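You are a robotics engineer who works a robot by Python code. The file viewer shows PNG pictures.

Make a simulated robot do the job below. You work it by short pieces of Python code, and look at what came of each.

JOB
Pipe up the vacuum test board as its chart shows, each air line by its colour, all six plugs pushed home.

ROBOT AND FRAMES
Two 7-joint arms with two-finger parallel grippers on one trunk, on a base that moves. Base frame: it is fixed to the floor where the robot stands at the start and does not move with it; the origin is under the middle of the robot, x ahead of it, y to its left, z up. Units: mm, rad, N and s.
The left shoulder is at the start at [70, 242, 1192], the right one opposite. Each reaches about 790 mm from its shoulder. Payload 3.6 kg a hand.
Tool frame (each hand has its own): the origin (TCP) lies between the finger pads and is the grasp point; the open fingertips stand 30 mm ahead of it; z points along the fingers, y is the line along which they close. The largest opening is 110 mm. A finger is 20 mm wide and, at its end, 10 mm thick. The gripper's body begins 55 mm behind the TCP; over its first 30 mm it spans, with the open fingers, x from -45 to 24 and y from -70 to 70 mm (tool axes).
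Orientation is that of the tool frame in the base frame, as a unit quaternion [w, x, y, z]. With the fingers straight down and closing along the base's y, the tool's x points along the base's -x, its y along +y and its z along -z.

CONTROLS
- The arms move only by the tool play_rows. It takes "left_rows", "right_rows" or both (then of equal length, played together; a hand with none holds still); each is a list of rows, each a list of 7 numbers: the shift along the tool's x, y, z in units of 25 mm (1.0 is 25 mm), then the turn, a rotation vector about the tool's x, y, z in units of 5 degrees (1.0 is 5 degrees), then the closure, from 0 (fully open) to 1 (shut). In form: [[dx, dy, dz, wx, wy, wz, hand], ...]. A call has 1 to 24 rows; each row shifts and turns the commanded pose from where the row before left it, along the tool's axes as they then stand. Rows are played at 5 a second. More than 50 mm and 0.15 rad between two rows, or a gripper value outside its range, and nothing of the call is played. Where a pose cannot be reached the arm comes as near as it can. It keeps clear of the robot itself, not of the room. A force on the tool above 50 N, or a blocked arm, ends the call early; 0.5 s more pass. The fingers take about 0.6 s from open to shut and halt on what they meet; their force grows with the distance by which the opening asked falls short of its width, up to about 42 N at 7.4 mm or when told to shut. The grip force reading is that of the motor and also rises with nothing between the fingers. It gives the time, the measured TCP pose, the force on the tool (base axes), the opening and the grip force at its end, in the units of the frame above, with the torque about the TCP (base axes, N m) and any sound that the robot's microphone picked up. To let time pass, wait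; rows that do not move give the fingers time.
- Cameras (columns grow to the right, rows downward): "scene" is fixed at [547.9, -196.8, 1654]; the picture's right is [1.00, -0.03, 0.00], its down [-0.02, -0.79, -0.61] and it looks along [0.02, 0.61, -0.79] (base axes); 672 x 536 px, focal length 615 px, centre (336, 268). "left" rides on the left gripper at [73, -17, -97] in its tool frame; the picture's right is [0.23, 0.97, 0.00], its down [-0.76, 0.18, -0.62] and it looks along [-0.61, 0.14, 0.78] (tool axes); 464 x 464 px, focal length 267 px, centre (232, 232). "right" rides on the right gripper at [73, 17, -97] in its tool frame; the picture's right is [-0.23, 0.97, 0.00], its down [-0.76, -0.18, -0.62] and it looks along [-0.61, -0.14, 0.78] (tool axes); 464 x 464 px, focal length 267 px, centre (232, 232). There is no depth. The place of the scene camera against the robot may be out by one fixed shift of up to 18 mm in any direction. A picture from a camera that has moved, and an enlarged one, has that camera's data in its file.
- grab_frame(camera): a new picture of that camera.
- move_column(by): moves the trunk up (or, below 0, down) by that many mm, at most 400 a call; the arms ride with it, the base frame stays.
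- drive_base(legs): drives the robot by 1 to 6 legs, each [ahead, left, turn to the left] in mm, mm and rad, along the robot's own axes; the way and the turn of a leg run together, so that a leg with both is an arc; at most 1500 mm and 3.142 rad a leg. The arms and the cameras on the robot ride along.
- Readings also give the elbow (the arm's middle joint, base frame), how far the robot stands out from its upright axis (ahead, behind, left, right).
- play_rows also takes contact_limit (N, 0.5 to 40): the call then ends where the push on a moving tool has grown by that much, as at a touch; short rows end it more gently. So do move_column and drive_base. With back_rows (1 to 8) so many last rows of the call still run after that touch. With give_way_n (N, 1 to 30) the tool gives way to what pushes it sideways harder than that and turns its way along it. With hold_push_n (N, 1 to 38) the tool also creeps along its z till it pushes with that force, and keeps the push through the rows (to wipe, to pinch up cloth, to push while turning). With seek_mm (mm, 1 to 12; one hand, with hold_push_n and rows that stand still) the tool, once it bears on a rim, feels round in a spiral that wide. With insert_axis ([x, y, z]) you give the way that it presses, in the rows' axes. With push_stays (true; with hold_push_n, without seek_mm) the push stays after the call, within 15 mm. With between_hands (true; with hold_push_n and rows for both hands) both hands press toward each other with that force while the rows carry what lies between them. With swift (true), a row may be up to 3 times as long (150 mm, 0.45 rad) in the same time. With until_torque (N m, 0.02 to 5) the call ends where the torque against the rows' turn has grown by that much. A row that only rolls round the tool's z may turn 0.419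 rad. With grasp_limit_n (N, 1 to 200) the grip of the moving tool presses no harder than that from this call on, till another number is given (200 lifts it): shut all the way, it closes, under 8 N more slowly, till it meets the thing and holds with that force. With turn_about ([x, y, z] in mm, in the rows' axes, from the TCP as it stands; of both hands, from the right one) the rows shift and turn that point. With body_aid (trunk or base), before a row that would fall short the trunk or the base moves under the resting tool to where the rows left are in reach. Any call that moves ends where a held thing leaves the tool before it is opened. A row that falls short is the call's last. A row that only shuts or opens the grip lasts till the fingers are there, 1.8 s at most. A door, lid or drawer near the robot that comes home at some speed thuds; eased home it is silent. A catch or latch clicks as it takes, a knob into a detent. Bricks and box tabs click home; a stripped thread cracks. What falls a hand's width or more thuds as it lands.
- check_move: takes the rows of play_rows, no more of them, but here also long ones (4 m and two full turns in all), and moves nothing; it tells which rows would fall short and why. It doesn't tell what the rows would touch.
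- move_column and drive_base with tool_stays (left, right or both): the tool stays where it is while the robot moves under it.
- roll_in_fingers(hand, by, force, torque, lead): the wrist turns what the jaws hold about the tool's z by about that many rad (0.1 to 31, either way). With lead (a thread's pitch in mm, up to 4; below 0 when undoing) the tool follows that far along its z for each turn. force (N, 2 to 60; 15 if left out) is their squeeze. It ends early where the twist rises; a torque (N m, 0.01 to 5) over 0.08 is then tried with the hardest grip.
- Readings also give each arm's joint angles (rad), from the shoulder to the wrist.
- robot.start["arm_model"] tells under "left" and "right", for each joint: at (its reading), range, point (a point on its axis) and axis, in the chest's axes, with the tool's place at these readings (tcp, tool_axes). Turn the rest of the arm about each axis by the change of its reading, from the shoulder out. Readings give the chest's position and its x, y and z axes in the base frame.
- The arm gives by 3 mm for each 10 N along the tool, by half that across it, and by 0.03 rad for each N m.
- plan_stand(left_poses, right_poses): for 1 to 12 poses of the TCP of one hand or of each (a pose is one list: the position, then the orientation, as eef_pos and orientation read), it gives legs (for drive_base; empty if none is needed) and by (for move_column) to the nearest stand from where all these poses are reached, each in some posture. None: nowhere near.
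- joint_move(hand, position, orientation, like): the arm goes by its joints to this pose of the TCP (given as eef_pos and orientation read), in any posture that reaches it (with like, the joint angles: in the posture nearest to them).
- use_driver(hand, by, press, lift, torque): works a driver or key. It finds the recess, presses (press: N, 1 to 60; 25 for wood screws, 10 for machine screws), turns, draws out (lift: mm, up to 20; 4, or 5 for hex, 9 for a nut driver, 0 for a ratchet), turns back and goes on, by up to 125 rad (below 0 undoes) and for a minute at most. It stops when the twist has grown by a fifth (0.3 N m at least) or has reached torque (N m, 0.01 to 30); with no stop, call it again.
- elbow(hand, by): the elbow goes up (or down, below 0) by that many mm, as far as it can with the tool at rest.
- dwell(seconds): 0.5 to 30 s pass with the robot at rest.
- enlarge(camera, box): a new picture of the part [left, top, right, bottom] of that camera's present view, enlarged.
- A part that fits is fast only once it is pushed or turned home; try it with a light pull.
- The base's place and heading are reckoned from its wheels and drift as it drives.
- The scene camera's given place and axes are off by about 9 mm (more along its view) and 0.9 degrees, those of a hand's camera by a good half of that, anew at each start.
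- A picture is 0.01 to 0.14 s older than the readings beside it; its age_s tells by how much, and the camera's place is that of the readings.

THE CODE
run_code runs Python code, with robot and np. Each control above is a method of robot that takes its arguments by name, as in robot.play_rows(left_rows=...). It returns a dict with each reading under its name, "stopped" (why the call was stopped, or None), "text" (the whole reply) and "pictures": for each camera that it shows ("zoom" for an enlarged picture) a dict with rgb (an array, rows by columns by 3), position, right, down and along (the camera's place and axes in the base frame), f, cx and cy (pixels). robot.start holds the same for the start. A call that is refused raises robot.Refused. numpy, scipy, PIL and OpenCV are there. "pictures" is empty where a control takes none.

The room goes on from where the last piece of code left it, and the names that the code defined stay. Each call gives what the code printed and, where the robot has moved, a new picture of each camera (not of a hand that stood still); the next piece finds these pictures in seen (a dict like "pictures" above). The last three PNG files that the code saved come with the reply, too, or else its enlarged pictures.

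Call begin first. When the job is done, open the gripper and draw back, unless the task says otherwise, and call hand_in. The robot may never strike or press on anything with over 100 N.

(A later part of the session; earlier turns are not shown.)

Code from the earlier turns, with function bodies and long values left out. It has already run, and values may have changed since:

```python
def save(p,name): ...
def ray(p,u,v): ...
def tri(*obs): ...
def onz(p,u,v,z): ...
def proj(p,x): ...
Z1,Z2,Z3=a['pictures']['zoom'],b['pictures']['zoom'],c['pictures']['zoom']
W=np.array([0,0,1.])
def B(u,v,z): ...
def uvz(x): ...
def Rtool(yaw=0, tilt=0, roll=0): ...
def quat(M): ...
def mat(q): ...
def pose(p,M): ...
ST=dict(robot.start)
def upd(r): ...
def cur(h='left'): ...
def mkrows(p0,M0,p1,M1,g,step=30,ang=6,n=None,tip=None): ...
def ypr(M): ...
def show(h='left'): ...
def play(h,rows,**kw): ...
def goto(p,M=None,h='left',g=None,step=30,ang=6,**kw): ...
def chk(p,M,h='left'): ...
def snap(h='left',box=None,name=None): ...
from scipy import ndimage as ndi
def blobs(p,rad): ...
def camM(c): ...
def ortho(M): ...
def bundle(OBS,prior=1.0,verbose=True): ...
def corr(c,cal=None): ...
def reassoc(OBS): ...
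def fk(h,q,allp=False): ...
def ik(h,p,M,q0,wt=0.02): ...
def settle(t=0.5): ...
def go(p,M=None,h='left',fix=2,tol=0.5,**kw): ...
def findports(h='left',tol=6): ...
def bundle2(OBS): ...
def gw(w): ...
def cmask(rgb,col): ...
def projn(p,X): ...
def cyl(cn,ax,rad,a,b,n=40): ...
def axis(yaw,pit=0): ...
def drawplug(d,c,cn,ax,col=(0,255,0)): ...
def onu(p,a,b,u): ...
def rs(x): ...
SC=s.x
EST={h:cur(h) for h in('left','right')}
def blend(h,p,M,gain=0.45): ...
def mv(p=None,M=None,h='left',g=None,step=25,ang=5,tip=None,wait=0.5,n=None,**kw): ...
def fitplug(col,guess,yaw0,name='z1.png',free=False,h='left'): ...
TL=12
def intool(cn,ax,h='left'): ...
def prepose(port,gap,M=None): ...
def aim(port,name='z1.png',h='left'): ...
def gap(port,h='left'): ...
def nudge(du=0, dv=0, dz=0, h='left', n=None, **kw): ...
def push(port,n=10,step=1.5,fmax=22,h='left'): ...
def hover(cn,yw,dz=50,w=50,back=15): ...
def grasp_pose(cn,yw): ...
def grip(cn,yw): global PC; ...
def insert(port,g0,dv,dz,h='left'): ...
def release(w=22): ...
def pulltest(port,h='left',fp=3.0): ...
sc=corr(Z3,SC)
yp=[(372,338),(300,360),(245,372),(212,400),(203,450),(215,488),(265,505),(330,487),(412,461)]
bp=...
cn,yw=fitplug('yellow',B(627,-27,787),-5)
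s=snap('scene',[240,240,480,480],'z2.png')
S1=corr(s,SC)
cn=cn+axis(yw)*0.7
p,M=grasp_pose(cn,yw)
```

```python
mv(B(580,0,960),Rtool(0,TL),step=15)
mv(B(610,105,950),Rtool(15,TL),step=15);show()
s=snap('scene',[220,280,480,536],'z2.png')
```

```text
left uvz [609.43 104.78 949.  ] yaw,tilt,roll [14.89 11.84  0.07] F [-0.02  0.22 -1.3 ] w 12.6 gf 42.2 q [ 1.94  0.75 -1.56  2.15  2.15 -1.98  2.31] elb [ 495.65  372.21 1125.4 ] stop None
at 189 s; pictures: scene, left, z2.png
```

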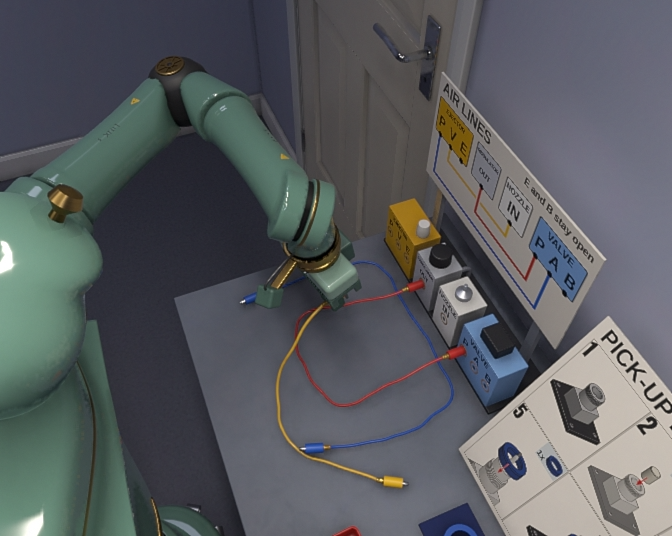

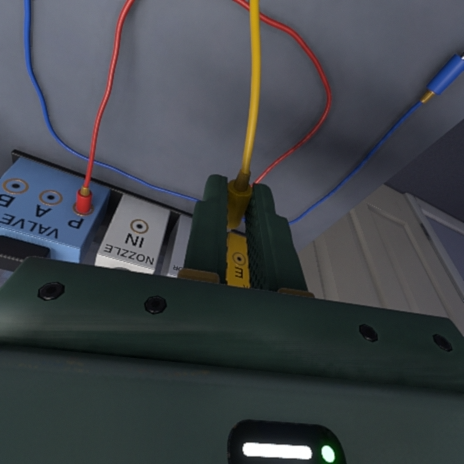

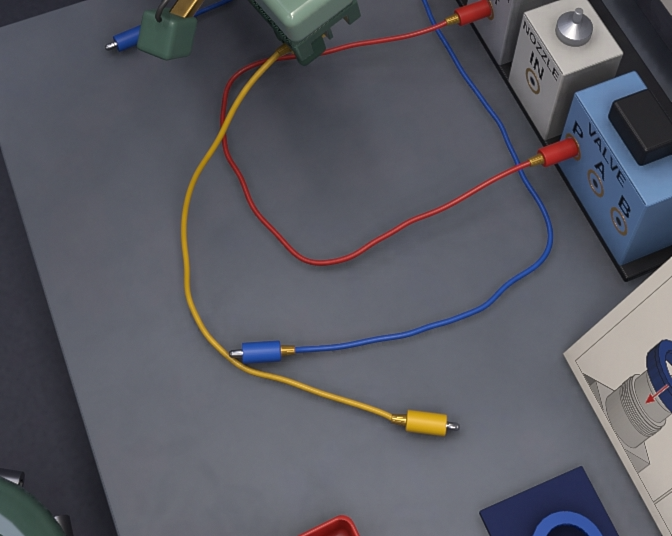

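```python
mv(B(622,118,835),Rtool(15,TL),step=15)
mv(B(622,118,812.8),step=4,contact_limit=4);show()
mv(g=gw(26),n=4)
mv(EST['left'][0]+B(0,0,70),step=10);show()
s=snap('scene',[220,280,480,536],'z2.png');S2=corr(s,SC)
```

```text
left uvz [622.55 117.79 815.  ] yaw,tilt,roll [14.87 12.13 -0.14] F [ 0.51 -0.62 -0.6 ] w 12.6 gf 41.8 q [ 1.58  0.77 -1.6   2.09  1.67 -1.8   2.17] elb [ 488.41  376.53 1031.6 ] stop None
left uvz [623.59 117.72 885.5 ] yaw,tilt,roll [14.87 12.13 -0.14] F [-0.68 -0.39 -0.1 ] w 25.6 gf 0.0 q [ 1.76  0.79 -1.57  2.13  1.92 -1.9   2.22] elb [ 490.41  381.87 1076.7 ] stop None
at 197 s; pictures: scene, left, z2.png
```

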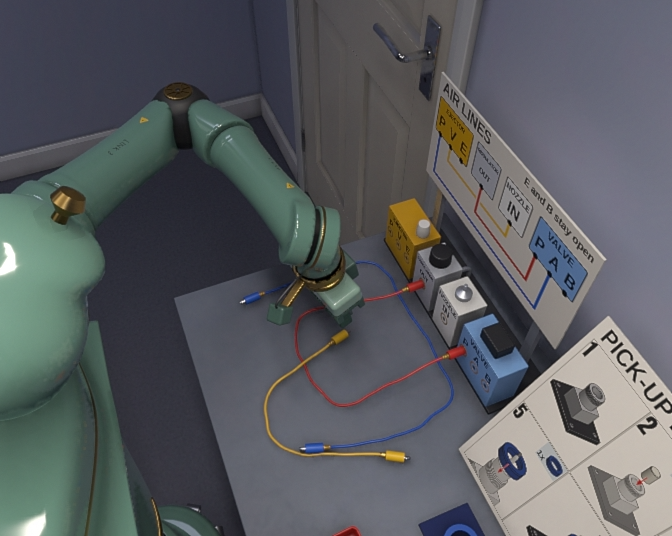

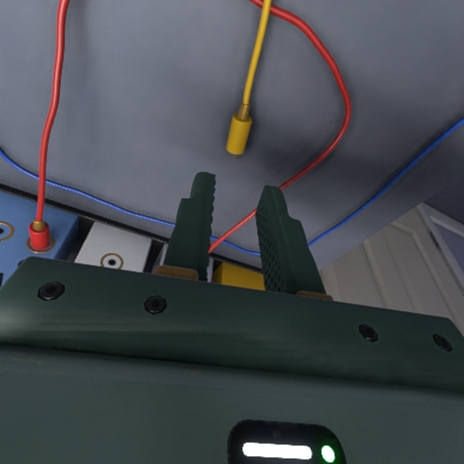

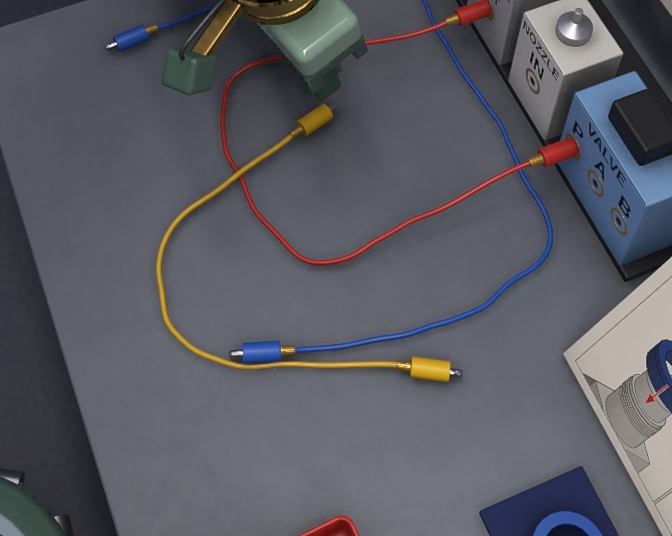

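```python
def scplug(S,rear,front):
    a=onz(S,*rear,787);b=onz(S,*front,787);d=uvz(b-a);print(uvz((a+b)/2),np.degrees(np.arctan2(d[1],d[0])));return (a+b)/2,np.degrees(np.arctan2(d[1],d[0]))
cn,yw=scplug(S2,(411,368),(450,372))
mv(B(610,-60,900),Rtool(yw,TL),g=gw(50))
hover(cn,yw)
cn,yw=fitplug('yellow',cn,yw)
```

```text
[630.99 -91.7  787.  ] -27.61023210670472
left uvz [617.92 -84.09 862.4 ] yaw,tilt,roll [-27.52  11.85  -0.09] F [ 0.25 -0.2   0.5 ] w 50.5 gf 0.1 q [ 1.62  0.22 -1.5   1.81  1.81 -1.88  1.69] elb [ 554.89  224.84 1034.1 ] stop None
plug [629.96 -90.8  -29.37] med 0.1386626006134851
at 201 s; pictures: scene, left, z1.png
```

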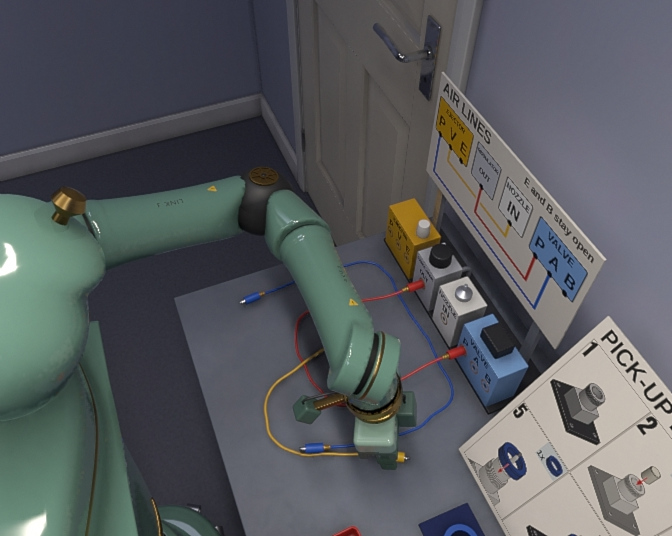

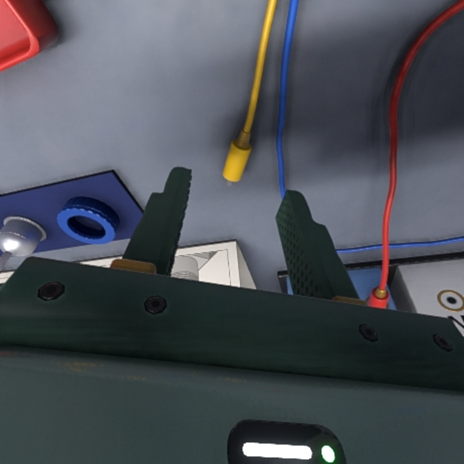

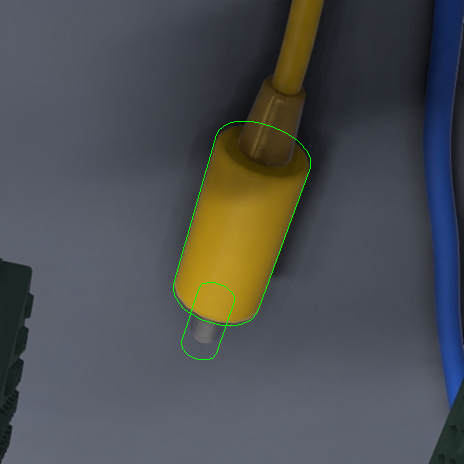

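```python
cn=cn+axis(yw)*0.4
p,M=grasp_pose(cn,yw)
mv(p+W*22,M,g=gw(23),step=10);mv(p,M,step=4,contact_limit=4);show()
_=snap('left',[170,100,330,260],'z1.png')
grip(cn,yw)
g0=snap('left',[190,140,290,240],'z2.png')
mv(B(590,-95,880),step=10)
mv(B(560,-70,970),Rtool(-20,TL),step=12);show()
s=snap('scene',[220,280,480,536],'z3.png')
```

```text
left uvz [624.28 -87.65 812.  ] yaw,tilt,roll [-29.38  11.87  -0.13] F [0.57 0.96 0.4 ] w 23.4 gf 0.0 q [ 1.5   0.21 -1.51  1.74  1.66 -1.82  1.58] elb [545.03 215.94 991.5 ] stop None
left uvz [624.31 -87.56 811.9 ] yaw,tilt,roll [-29.38  11.75  -0.13] F [-0.47  0.18 -0.3 ] w 12.7 gf 41.7 q [ 1.5   0.21 -1.51  1.74  1.66 -1.82  1.58] elb [546.4  217.89 993.9 ] stop None
PC [-1.54  0.6  25.72]
left uvz [559.36 -69.66 969.6 ] yaw,tilt,roll [-20.13  12.4    0.06] F [-0.71  0.38  0.  ] w 12.7 gf 42.4 q [ 1.96  0.25 -1.47  2.03  2.17 -1.96  2.07] elb [ 559.4   233.72 1132.8 ] stop None
at 213 s; pictures: scene, left, z1.png, z2.png, z3.png
```

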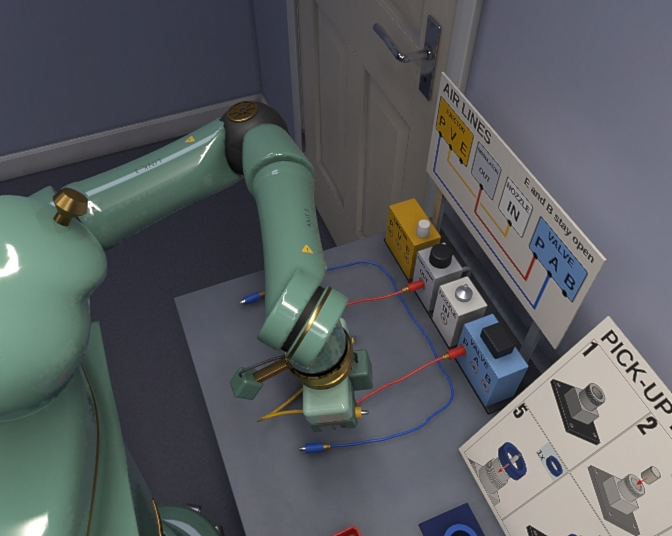

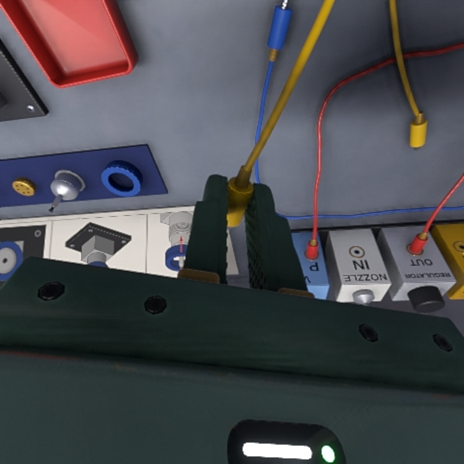

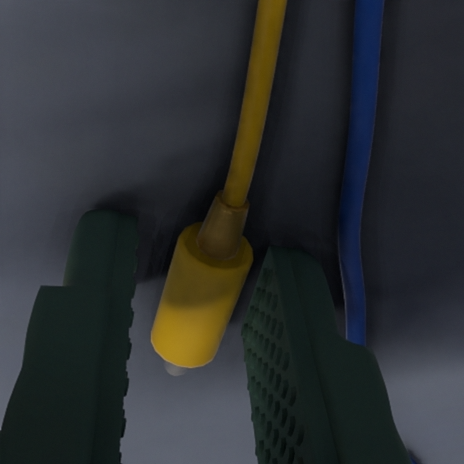

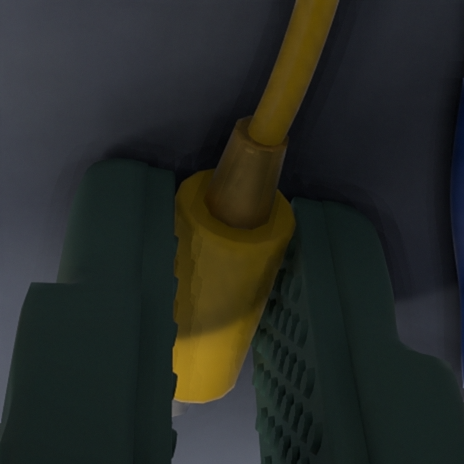

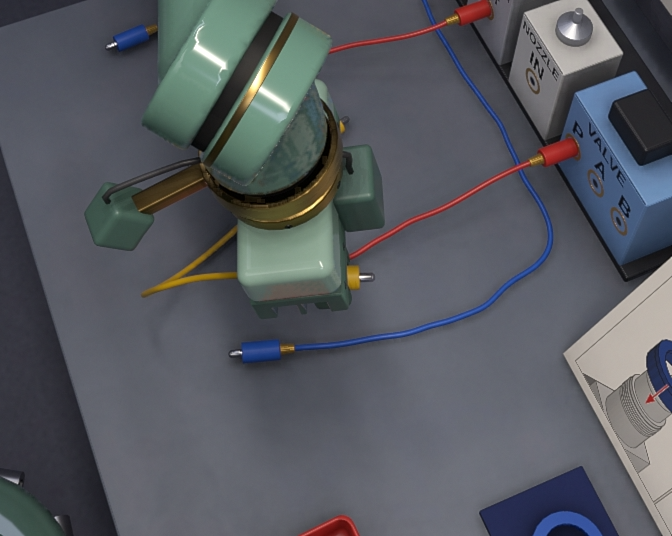

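```python
PC=np.array([-0.6,0.6,25.3]);DZ=0.8
mv(B(640,30,960),Rtool(0,TL),step=15)
p,M=prepose('IN',12);mv(p+B(-25,0,25),M,step=15);mv(p+W*DZ,M,step=8);show()
e=aim('IN')
g1=snap('left',[190,140,290,240],'z2.png')
```

```text
left uvz [745.52  66.66 852.6 ] yaw,tilt,roll [ 0.62 11.84  0.24] F [-0.69  0.15  0.5 ] w 12.7 gf 42.1 q [ 1.62  0.48 -1.44  1.53  1.78 -1.81  1.63] elb [ 534.37  298.15 1035.1 ] stop None
EV seen minus model [-0.    0.37  0.34]
EE seen minus model [-0.01  0.48  0.34]
VA seen minus model [-0.02  1.27  0.35]
gap 12.5 port minus aim (u,v,z) [-0.01  1.1   1.21]
at 225 s; pictures: scene, left, z1.png, z2.png
```

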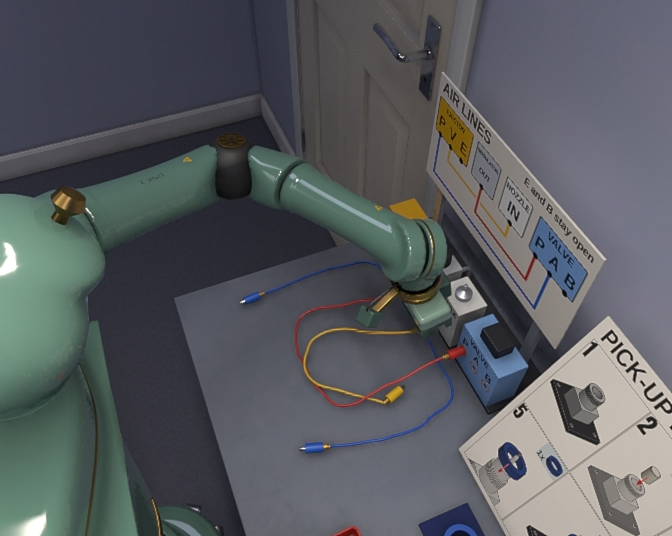

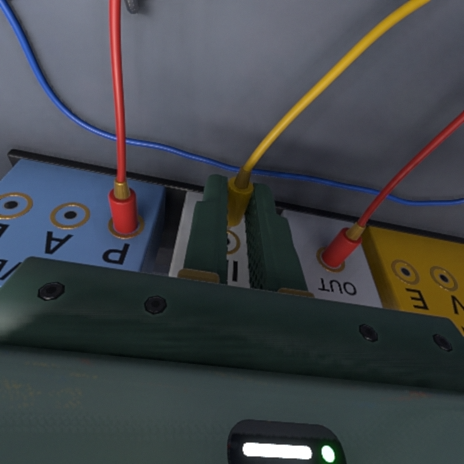

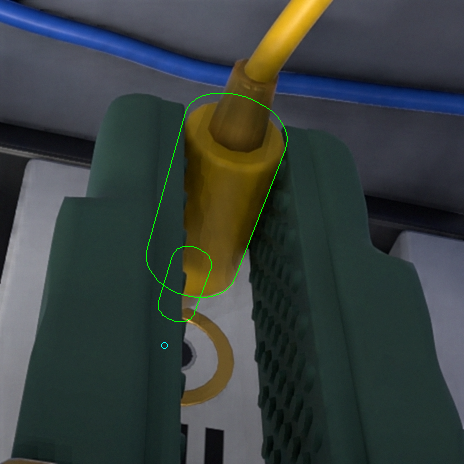

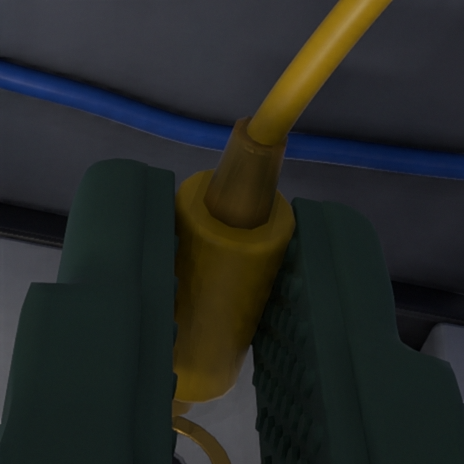

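```python
g=insert('IN',12.5,1.0,1.0)
z=snap('left',[180,150,300,270],'z1.png')
s=snap('scene',[280,290,470,450],'z2.png')
```

```text
tip gap 4.5 side [-2.37 -1.23] F [-0.39 -1.03  0.6 ] T [ 0.03  0.03 -0.02] w 12.7
tip gap 3.1 side [-0.87 -1.62] F [ 0.05  0.41 -0.2 ] T [0.04 0.01 0.02] w 12.7
tip gap 1.3 side [-2.51 -0.85] F [ 0.19 -0.07 -0.2 ] T [-0.01  0.   -0.01] w 12.7
tip gap 1.9 side [-0.48 -1.31] F [-2.47 -2.6  -1.1 ] T [-0.06  0.07 -0.08] w 12.7
tip gap 0.1 side [ 0.92 -1.91] F [-3.31 -3.13  0.4 ] T [-0.05  0.04 -0.07] w 12.7
tip gap -1.1 side [ 0.85 -1.93] F [-5.35 -0.87 -1.5 ] T [-0.01  0.13 -0.05] w 12.7
tip gap -1.4 side [-0.87 -1.12] F [-6.78 -1.83  1.6 ] T [-0.08  0.13 -0.08] w 12.7
tip gap -3.7 side [ 0.16 -0.86] F [-9.11 -0.64  1.2 ] T [ 0.02  0.2  -0.06] w 12.7
tip gap -3.8 side [ 0.08 -0.44] F [-12.45   0.41  -1.2 ] T [-0.02  0.33  0.  ] w 12.7
tip gap -5.0 side [ 0.51 -1.52] F [-8.94 -0.48  2.7 ] T [0.01 0.11 0.01] w 12.7
SOUND ['heard: snap']
tip gap -6.8 side [-1.1  -2.25] F [-8.8  -0.96  0.3 ] T [-0.    0.22 -0.04] w 12.7
tip gap -6.8 side [-1.21 -2.27] F [-11.95   2.03   2.1 ] T [0.06 0.21 0.03] w 12.7
tip gap -6.9 side [-1.21 -2.27] F [-15.75   1.01   1.  ] T [0.04 0.37 0.07] w 12.7
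tip gap -6.9 side [-1.23 -2.25] F [-19.08   0.97   1.9 ] T [0.02 0.44 0.03] w 12.7
tip gap -7.0 side [-1.1  -2.32] F [-25.01   0.53  -0.7 ] T [0.   0.52 0.05] w 12.7
at 241 s; pictures: scene, left, z1.png, z2.png
```

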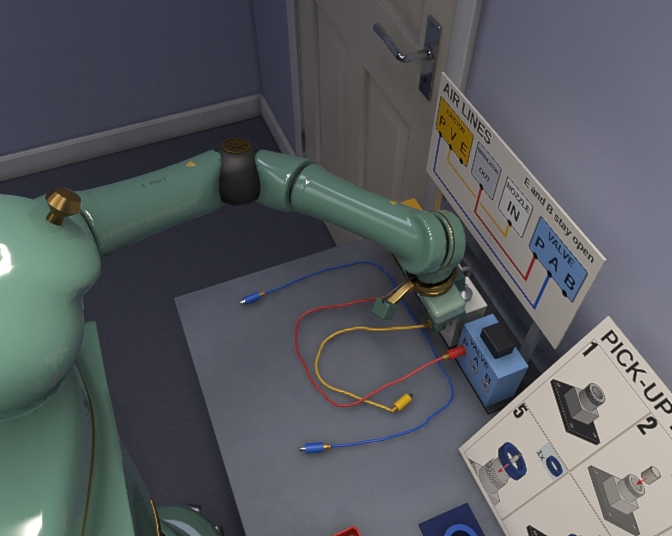

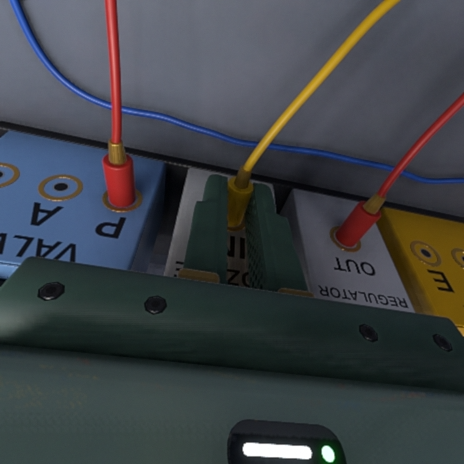

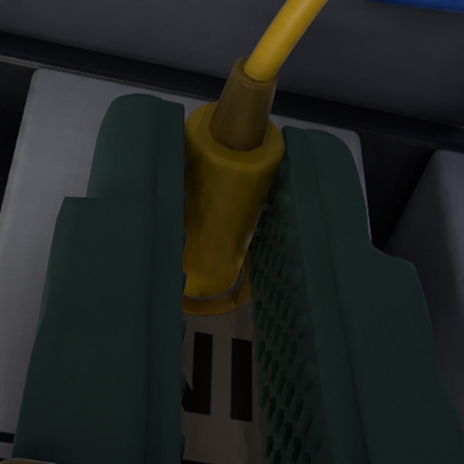

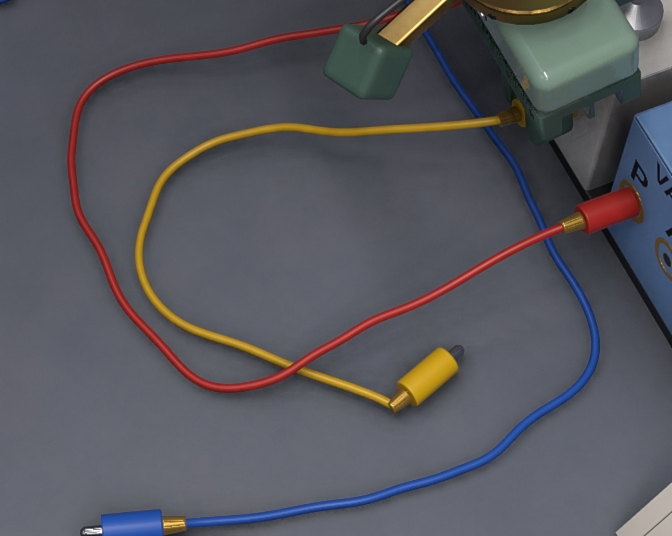

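```python
if pulltest('IN'):
    release()
    mv(B(690,70,930),Rtool(0,TL),g=gw(70))
    mv(B(600,60,920),Rtool(-10,TL));show()
A1=corr(snap('left',[60,20,340,300],'z1.png'))
mv(B(600,210,930),Rtool(-30,TL));show()
A2=corr(snap('left',[0,0,300,300],'z2.png'))
S3=corr(snap('scene',[280,290,470,450],'z3.png'),SC)
```

```text
tip gap -7.0 side [-1.1  -2.32] F [-25.01   0.53  -0.7 ] T [0.   0.52 0.05] w 12.7
tip gap -6.9 side [-1.13 -2.18] F [-19.11   0.03   1.2 ] T [0.04 0.43 0.06] w 12.7
tip gap -6.9 side [-1.24 -2.26] F [-9.48 -2.2  -1.  ] T [-0.04  0.34 -0.03] w 12.7
tip gap -6.8 side [-1.14 -2.3 ] F [-3.54 -3.16 -2.2 ] T [-0.03  0.19 -0.09] w 12.7
tip gap -6.8 side [-1.12 -2.32] F [ 0.68 -1.32 -1.5 ] T [-0.03  0.03 -0.03] w 12.7
tip gap -6.8 side [-1.21 -2.3 ] F [3.24 1.24 0.  ] T [-0.   -0.03  0.  ] w 12.7
tip gap -6.8 side [-1.21 -2.3 ] F [ 2.68  1.45 -0.8 ] T [ 0.03 -0.03  0.03] w 12.7
left uvz [765.02  67.66 855.1 ] yaw,tilt,roll [ 0.77 11.87  0.33] F [-0.1   0.57 -0.3 ] w 22.5 gf 0.1 q [ 1.62  0.44 -1.42  1.43  1.77 -1.81  1.56] elb [ 540.66  287.88 1036.6 ] stop None
left uvz [757.27  66.94 893.9 ] yaw,tilt,roll [ 0.77 11.87  0.33] F [ 0.13 -0.8  -0.2 ] w 22.5 gf 0.1 q [ 1.7   0.46 -1.42  1.48  1.88 -1.88  1.62] elb [ 541.94  294.13 1059.1 ] stop None
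left uvz [597.42  58.33 918.7 ] yaw,tilt,roll [-9.65 11.98 -0.11] F [-0.34 -0.62 -0.6 ] w 70.5 gf 0.0 q [ 1.78  0.66 -1.48  2.18  2.01 -1.94  1.97] elb [ 513.15  349.71 1084.8 ] stop None
left uvz [601.03 210.6  931.  ] yaw,tilt,roll [-30.16  12.32   0.11] F [-0.13  0.8   0.2 ] w 70.5 gf 0.1 q [ 1.64  1.18 -1.27  2.22  2.08 -1.86  1.09] elb [ 394.1   462.72 1070.6 ] stop None
at 257 s; pictures: scene, left, z1.png, z2.png, z3.png
```

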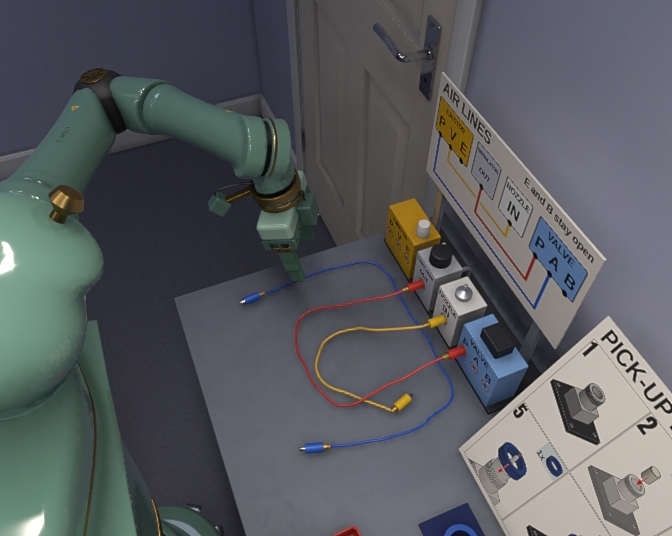

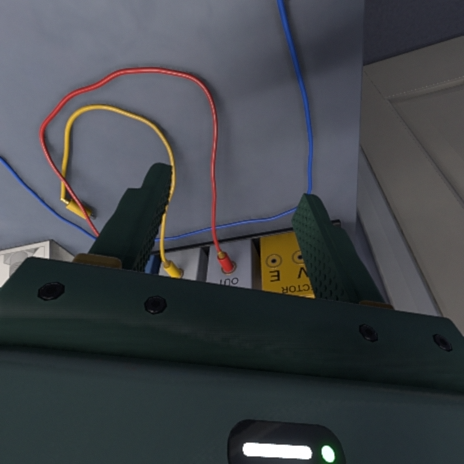

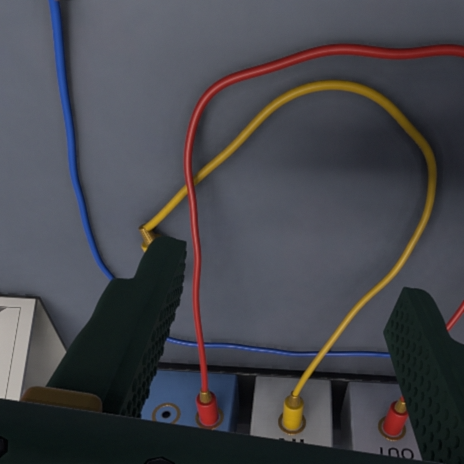

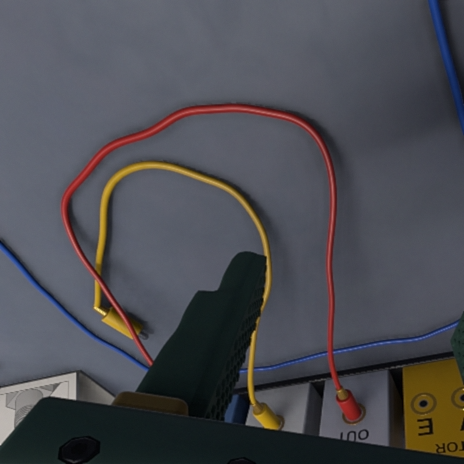

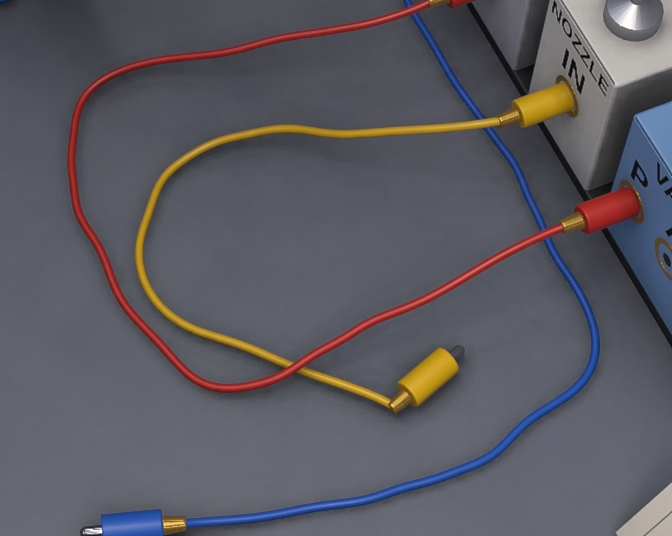

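```python
def trace(P,others,col,pts,zs=np.arange(778,860,0.5)):
    dts=[ndi.distance_transform_edt(~cmask(o['rgb'],col))-ndi.distance_transform_edt(cmask(o['rgb'],col)) for o in others]
    for a in pts:
        X=np.array([onz(P,*a,z) for z in zs]);out=[]
        for o,dt in zip(others,dts):
            uv=projn(o,X);c=ndi.map_coordinates(dt,[uv[:,1]-.5,uv[:,0]-.5],order=1,cval=99)
            i=c.argmin();out.append((uvz(X[i]).round(1).tolist(),round(float(c[i]),1)))
        print(col,a,out)
trace(A1,[S3,A2],'red',[(203,360),(196,300),(197,240),(190,180),(190,140),(200,105),(240,76),(300,55)])
trace(A1,[S3,A2],'yellow',[(160,217),(200,177),(235,145),(270,108),(300,90),(380,100),(425,150),(425,215),(390,275),(340,330)])
print(scplug(S3,(408,395),(449,357)))
```

```text
red (203, 360) [([726.5, 7.1, 822.5], -4.4), ([704.9, 11.8, 839.5], 28.5)]
red (196, 300) [([685.2, 4.7, 810.5], -4.4), ([684.2, 5.0, 811.5], -2.4)]
red (197, 240) [([650.9, 6.7, 799.0], -4.4), ([648.6, 7.5, 802.0], -3.5)]
red (190, 180) [([621.6, 4.4, 789.0], -4.4), ([620.4, 4.9, 791.0], -2.4)]
red (190, 140) [([603.0, 5.7, 785.0], -4.4), ([602.8, 5.8, 785.5], -2.8)]
red (200, 105) [([587.7, 11.5, 782.5], -4.9), ([588.1, 11.3, 781.5], -4.0)]
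red (240, 76) [([567.3, 32.7, 803.5], -4.8), ([574.9, 30.1, 781.0], -4.2)]
red (300, 55) [([562.4, 55.9, 790.5], -2.9), ([565.7, 56.0, 779.0], -4.3)]
yellow (160, 217) [([648.2, -16.3, 784.0], -4.8), ([646.8, -15.6, 786.0], -3.0)]
yellow (200, 177) [([620.7, 9.2, 787.0], -2.7), ([621.5, 8.9, 785.5], -3.7)]
yellow (235, 145) [([604.8, 27.2, 783.0], -4.8), ([604.5, 27.3, 783.5], -4.0)]
yellow (270, 108) [([586.7, 43.9, 782.5], -4.9), ([587.1, 43.8, 781.5], -4.0)]
yellow (300, 90) [([579.6, 57.1, 778.5], -3.9), ([578.5, 57.0, 781.5], -4.2)]
yellow (380, 100) [([580.9, 93.8, 779.5], -4.2), ([567.0, 87.0, 818.0], -4.0)]
yellow (425, 150) [([601.1, 120.2, 781.5], -3.9), ([568.4, 98.8, 853.0], -4.0)]
yellow (425, 215) [([633.8, 129.3, 786.0], -4.2), ([634.1, 129.4, 785.5], -2.8)]
yellow (390, 275) [([665.9, 116.4, 799.0], -5.0), ([667.1, 116.9, 797.5], -3.0)]
yellow (340, 330) [([706.9, 93.3, 806.5], -4.8), ([699.4, 91.9, 813.5], -3.0)]
[676.69 -19.92 787.  ] 21.73391753691918
(array([640.43, 219.44, 787.  ]), np.float64(21.73391753691918))
at 257 s; pictures: none, as the robot has not moved
```

```python
M=Rtool(-45,2)
gp=B(603.5,31,0)
mv(gp+W*880,M,g=gw(14));mv(gp+W*830,step=10);show()
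_=snap('left',[170,80,330,240],'z1.png')
mv(gp+W*808,step=2,contact_limit=3);show()
_=snap('left',[170,100,330,260],'z2.png')
```

```text
OFF by 4.872503947587635
OFF by 5.922157757860532
left uvz [606.35  25.81 830.1 ] yaw,tilt,roll [-45.2    2.22   0.02] F [-0.16  0.7  -0.4 ] w 14.0 gf 0.0 q [ 1.53  0.52 -1.47  1.94  1.94 -1.94  1.25] elb [ 526.49  310.73 1011.  ] stop None
STOP stopped in row 12 (left hand): the force on the tool changed by as much as was asked; the commanded pose now lies on the row's line, as far along as the tool got
left uvz [604.45  30.69 809.9 ] yaw,tilt,roll [-45.2    2.    -0.03] F [-0.26  0.74  1.4 ] w 14.0 gf 0.1 q [ 1.49  0.53 -1.48  1.94  1.87 -1.91  1.22] elb [520.64 314.21 999.  ] stop None
at 265 s; pictures: scene, left, z1.png, z2.png
```

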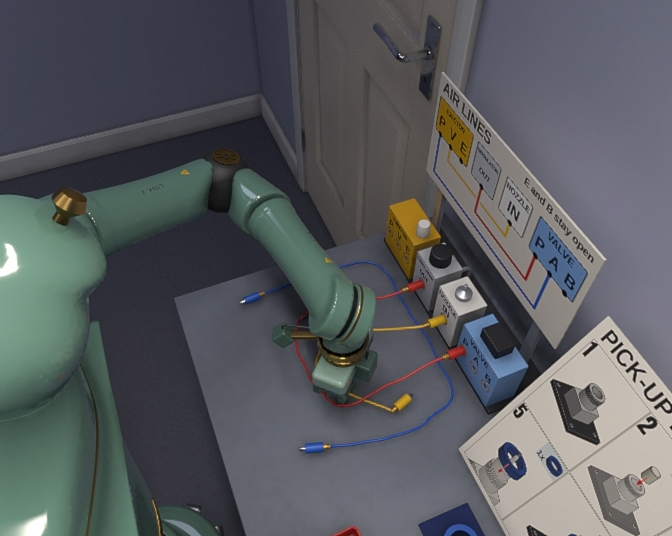

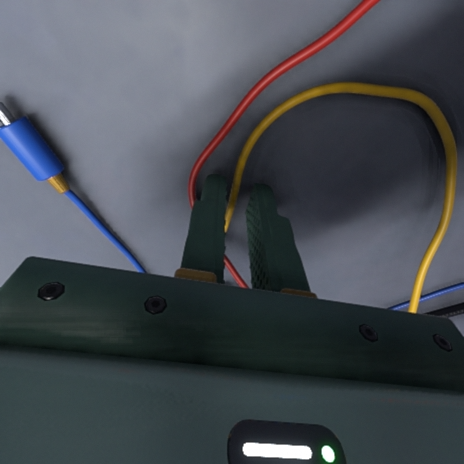

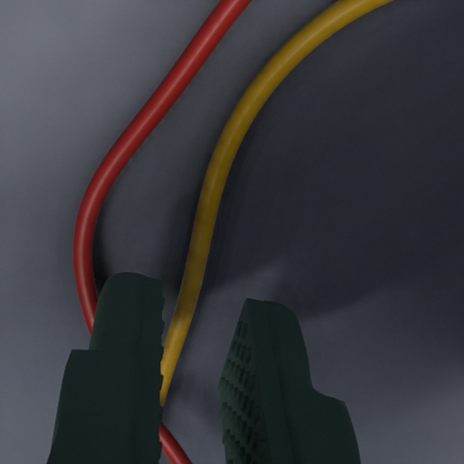

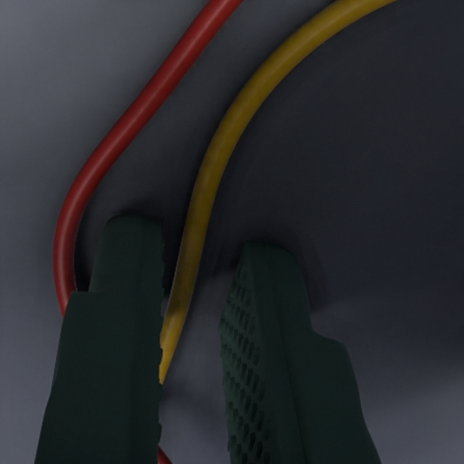

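```python
nudge(0,0,0.5)
mv(g=gw(1.5),n=4);show()
mv(B(622,48,812.5),Rtool(-55,2),step=6);show()
mv(B(612,85,815),Rtool(-70,2),step=6);show()
_=snap('scene',[280,290,470,450],'z3.png')
```

```text
left uvz [604.21  31.21 809.9 ] yaw,tilt,roll [-45.2    2.11  -0.01] F [-0.48 -0.14  0.1 ] w 2.5 gf 41.7 q [ 1.49  0.53 -1.48  1.94  1.87 -1.91  1.22] elb [ 521.31  315.13 1000.5 ] stop None
left uvz [621.89  46.68 812.2 ] yaw,tilt,roll [-54.79   2.1   -0.19] F [0.27 0.43 0.4 ] w 2.5 gf 41.5 q [ 1.48  0.56 -1.44  1.89  1.9  -1.92  0.97] elb [514.32 321.82 999.9 ] stop None
left uvz [610.02  84.47 814.8 ] yaw,tilt,roll [-70.04   2.     0.04] F [0.39 0.18 0.  ] w 2.5 gf 42.2 q [ 1.44  0.69 -1.4   1.99  1.91 -1.94  0.68] elb [495.47 356.68 998.8 ] stop None
at 272 s; pictures: scene, left, z3.png
```

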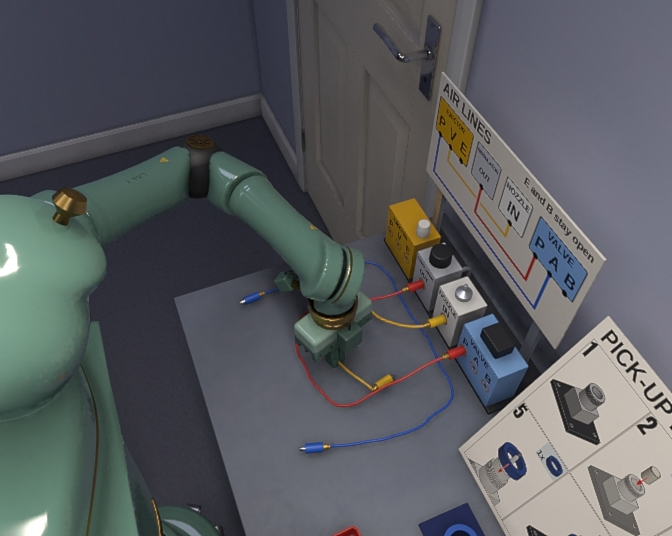

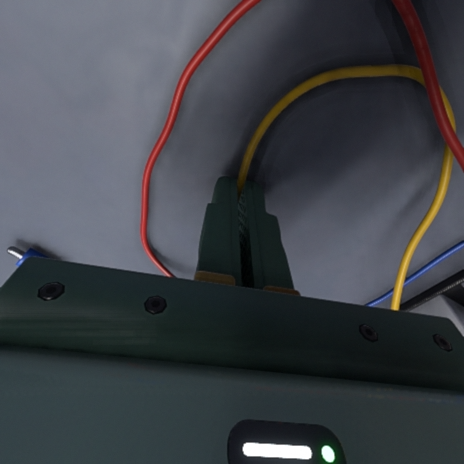

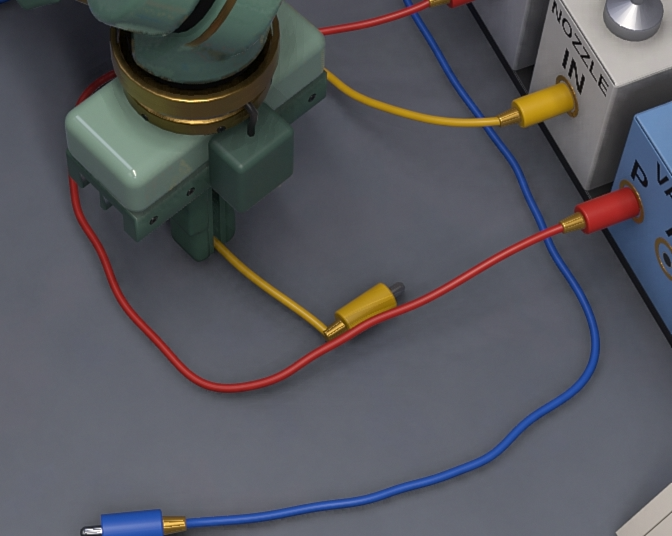

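```python
mv(B(570,105,825),Rtool(-85,2),step=6);show()
mv(B(535,110,850),Rtool(-100,2),step=8);show()
_=snap('scene',[240,250,470,450],'z3.png')
```

```text
left uvz [569.02 106.4  826.4 ] yaw,tilt,roll [-85.18   2.16   0.01] F [-0.07 -0.19 -0.4 ] w 2.5 gf 41.4 q [ 1.43  0.8  -1.38  2.16  1.94 -1.96  0.49] elb [ 472.43  384.89 1005.6 ] stop None
left uvz [534.22 109.33 849.9 ] yaw,tilt,roll [-99.89   1.86  -0.09] F [-0.13 -0.06  0.5 ] w 2.5 gf 42.2 q [ 1.48  0.84 -1.38  2.31  2.04 -2.01  0.36] elb [ 468.39  395.17 1016.  ] stop None
at 277 s; pictures: scene, left, z3.png
```

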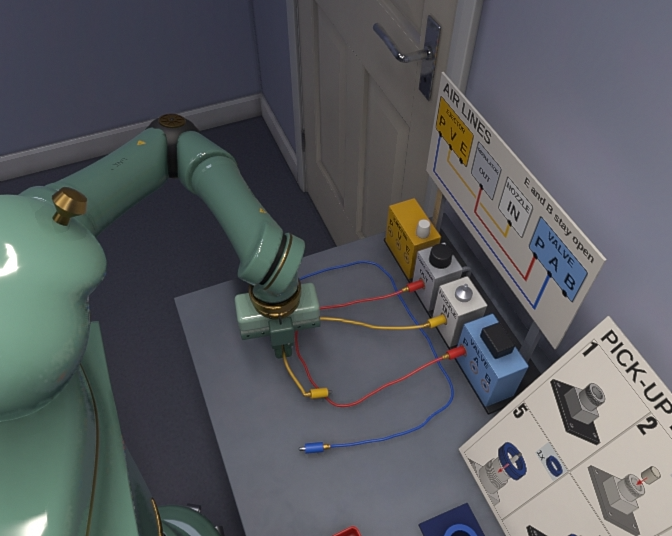

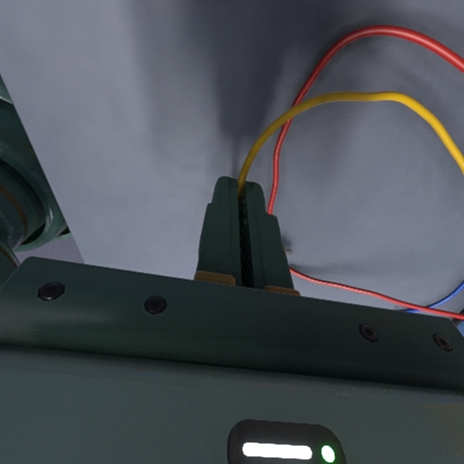

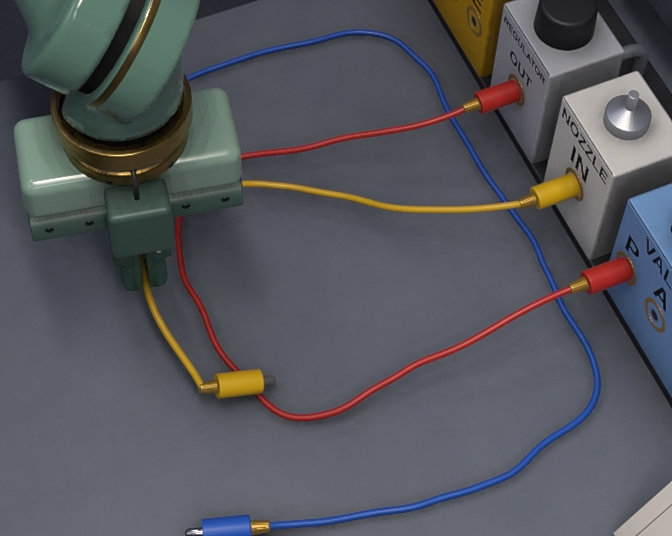

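```python
mv(B(505,140,850),Rtool(-115,2),step=6);show()
mv(B(500,140,813),step=6,contact_limit=4);show()
mv(g=gw(16),n=3)
mv(B(500,140,890),step=12);show()
S4=corr(snap('scene',[220,250,450,450],'z3.png'),SC)
```

```text
left uvz [505.98 139.92 851.2 ] yaw,tilt,roll [-114.73    2.02    0.15] F [-0.29 -0.21  0.  ] w 2.5 gf 42.1 q [ 1.39  0.98 -1.3   2.43  2.05 -2.04  0.09] elb [ 434.73  427.26 1012.8 ] stop None
left uvz [500.52 140.16 812.1 ] yaw,tilt,roll [-114.73    2.02    0.15] F [ 0.77 -0.5   0.4 ] w 2.5 gf 42.0 q [ 1.26  0.98 -1.32  2.41  1.87 -1.98  0.04] elb [424.29 422.53 991.8 ] stop None
left uvz [499.24 140.75 890.8 ] yaw,tilt,roll [-114.57    1.94    0.23] F [-0.03  0.76 -1.  ] w 16.8 gf 0.1 q [ 1.53  0.99 -1.3   2.47  2.22 -2.07  0.16] elb [ 441.46  426.98 1042.8 ] stop None
at 286 s; pictures: scene, left, z3.png
```

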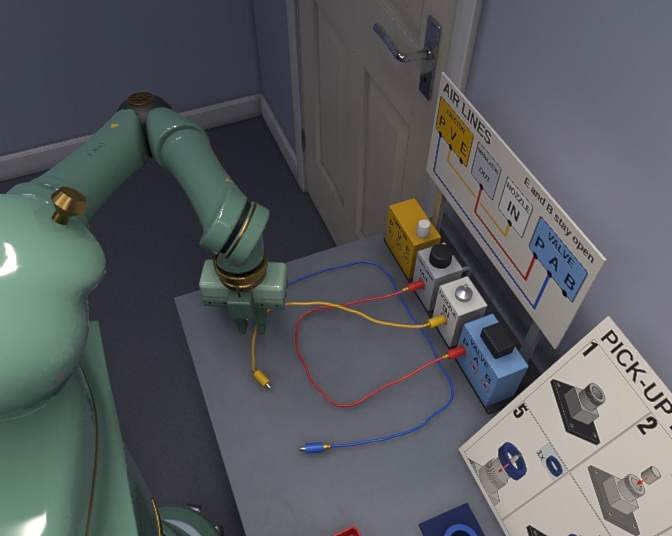

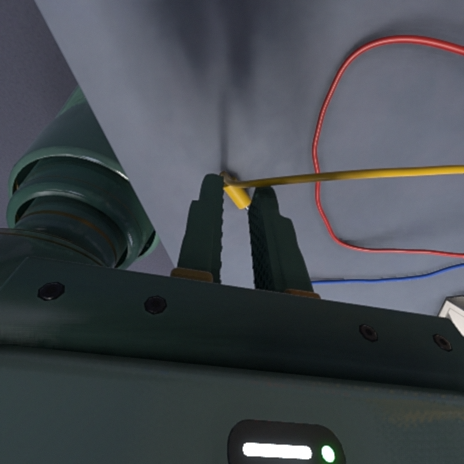

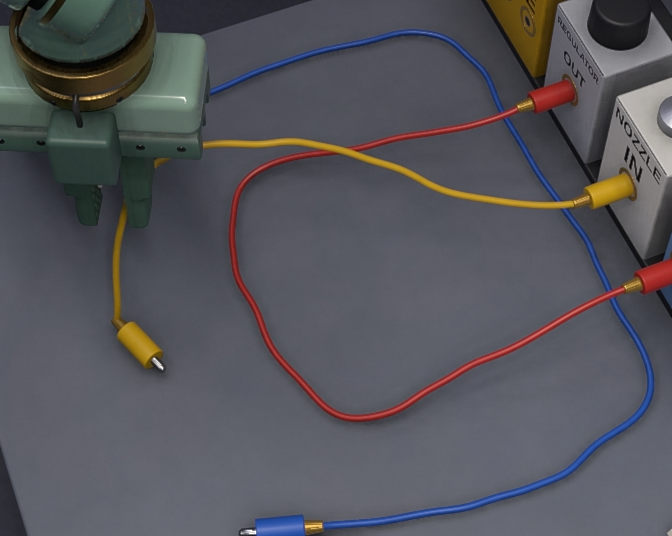

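```python
mv(B(500,150,950),g=gw(50),step=10);show()
S4=corr(snap('scene',[220,250,450,450],'z3.png'),SC)
```

```text
left uvz [499.33 150.65 950.2 ] yaw,tilt,roll [-114.73    2.03   -0.01] F [ 0.16  1.01 -0.3 ] w 49.7 gf 0.0 q [ 1.75  1.01 -1.28  2.45  2.48 -2.13  0.18] elb [ 437.36  433.43 1084.9 ] stop None
at 289 s; pictures: scene, left, z3.png
```

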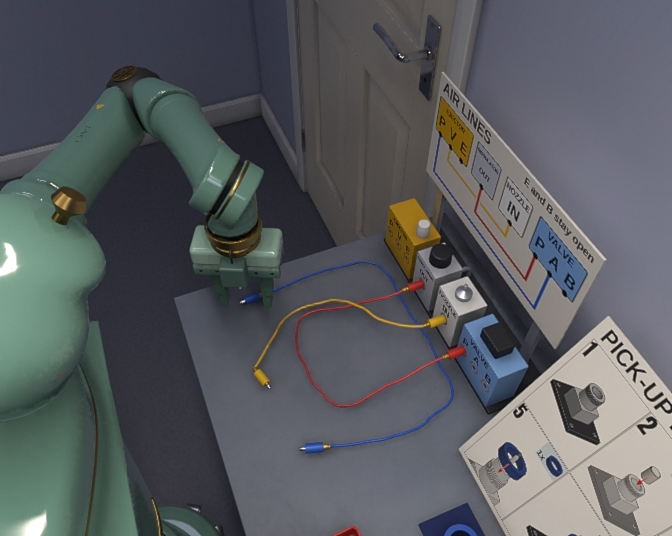

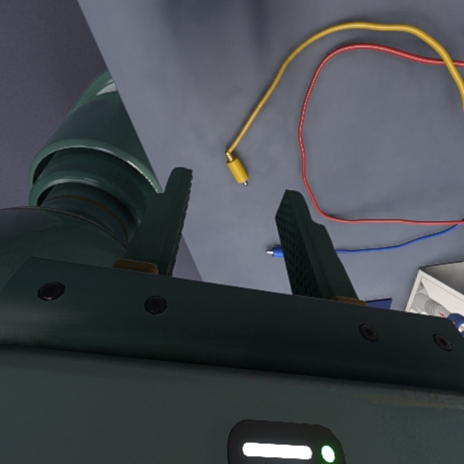

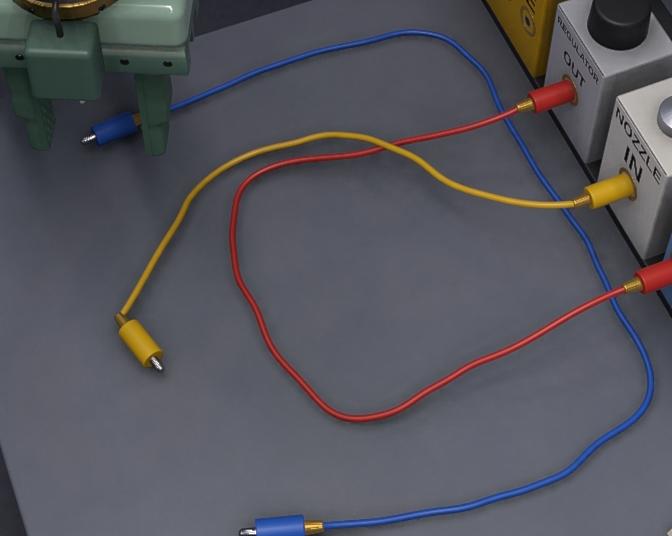

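```python
A1=corr(snap('left'))
trace(S4,[A1],'yellow',[(135,290),(160,248),(190,200),(230,165),(280,146),(335,134),(390,147),(450,183)],zs=np.arange(778,900,1.))
cn,yw=scplug(S4,(127,329),(152,358))
hover(cn,yw,dz=60,back=5)
cn,yw=fitplug('yellow',cn,yw)
```

```text
yellow (135, 290) [([497.5, 110.3, 822.0], -6.3)]
yellow (160, 248) [([522.7, 153.8, 785.0], -1.8)]
yellow (190, 200) [([550.8, 182.7, 780.0], -2.1)]
yellow (230, 165) [([582.3, 198.1, 780.0], -2.8)]
yellow (280, 146) [([615.1, 196.2, 786.0], -3.7)]
yellow (335, 134) [([647.9, 185.5, 796.0], -3.5)]
yellow (390, 147) [([674.0, 159.4, 803.0], -4.0)]
yellow (450, 183) [([704.7, 135.2, 780.0], -3.9)]
[492.18  96.28 787.  ] -71.21170454442691
OFF by 20.619154525097404
left uvz [496.26 111.21 889.  ] yaw,tilt,roll [-81.38   9.55   0.28] F [-0.13  0.8   0.  ] w 49.7 gf 0.0 q [ 1.54  0.98 -1.32  2.51  2.06 -1.86  0.68] elb [ 442.31  423.56 1041.  ] stop None
plug [491.26  97.24 -73.07] med 0.2269106916851751
at 291 s; pictures: scene, left, z1.png
```

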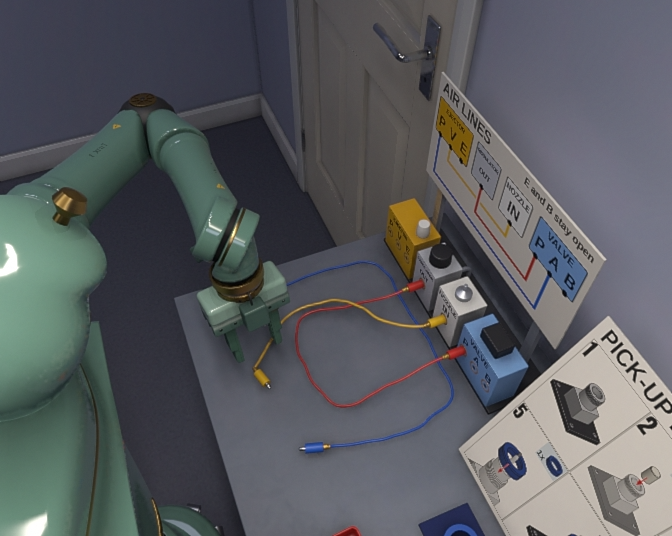

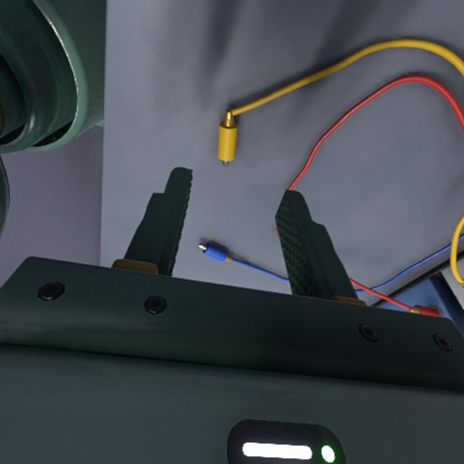

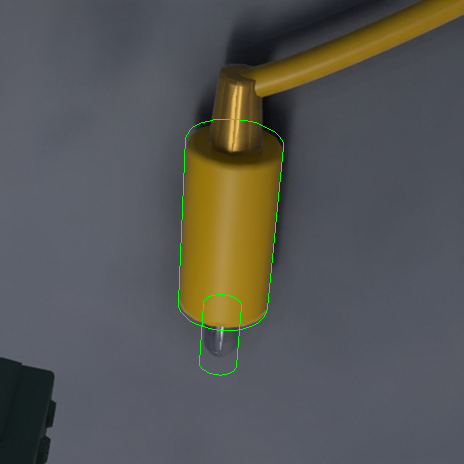

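```python
r=upd(robot.move_column(by=70));settle();EST={h:cur(h) for h in('left','right')};show();show('right')
hover(cn,yw,dz=50,back=5)
cn,yw=fitplug('yellow',cn,yw)
p,M=grasp_pose(cn,yw);chk(p,M)
```

```text
left uvz [495.28 112.   958.6 ] yaw,tilt,roll [-81.32   9.64   0.33] F [ 0.27 -0.42 -0.4 ] w 49.7 gf 0.0 q [ 1.59  0.98 -1.47  2.41  2.03 -1.75  0.55] elb [ 421.17  427.87 1131.5 ] stop None
right uvz [ 441.79 -358.57 1168.9 ] yaw,tilt,roll [-0.09 -0.11  0.02] F [-0.05  0.44 -0.2 ] w 109.9 gf 0.1 q [ 2.33  1.26 -1.41  2.29 -1.96  2.58 -3.01] elb [ 321.14 -589.16 1232.1 ] stop None
left uvz [492.97 101.33 862.1 ] yaw,tilt,roll [-73.02  12.07  -0.08] F [ 0.6   0.74 -0.2 ] w 49.7 gf 0.1 q [ 1.3   0.95 -1.54  2.36  1.59 -1.56  0.61] elb [ 408.44  419.3  1072.  ] stop None
plug [489.86  97.77 -73.17] med 0.22243211144897262
every row is in reach
at 295 s; pictures: scene, right, left, z1.png
```

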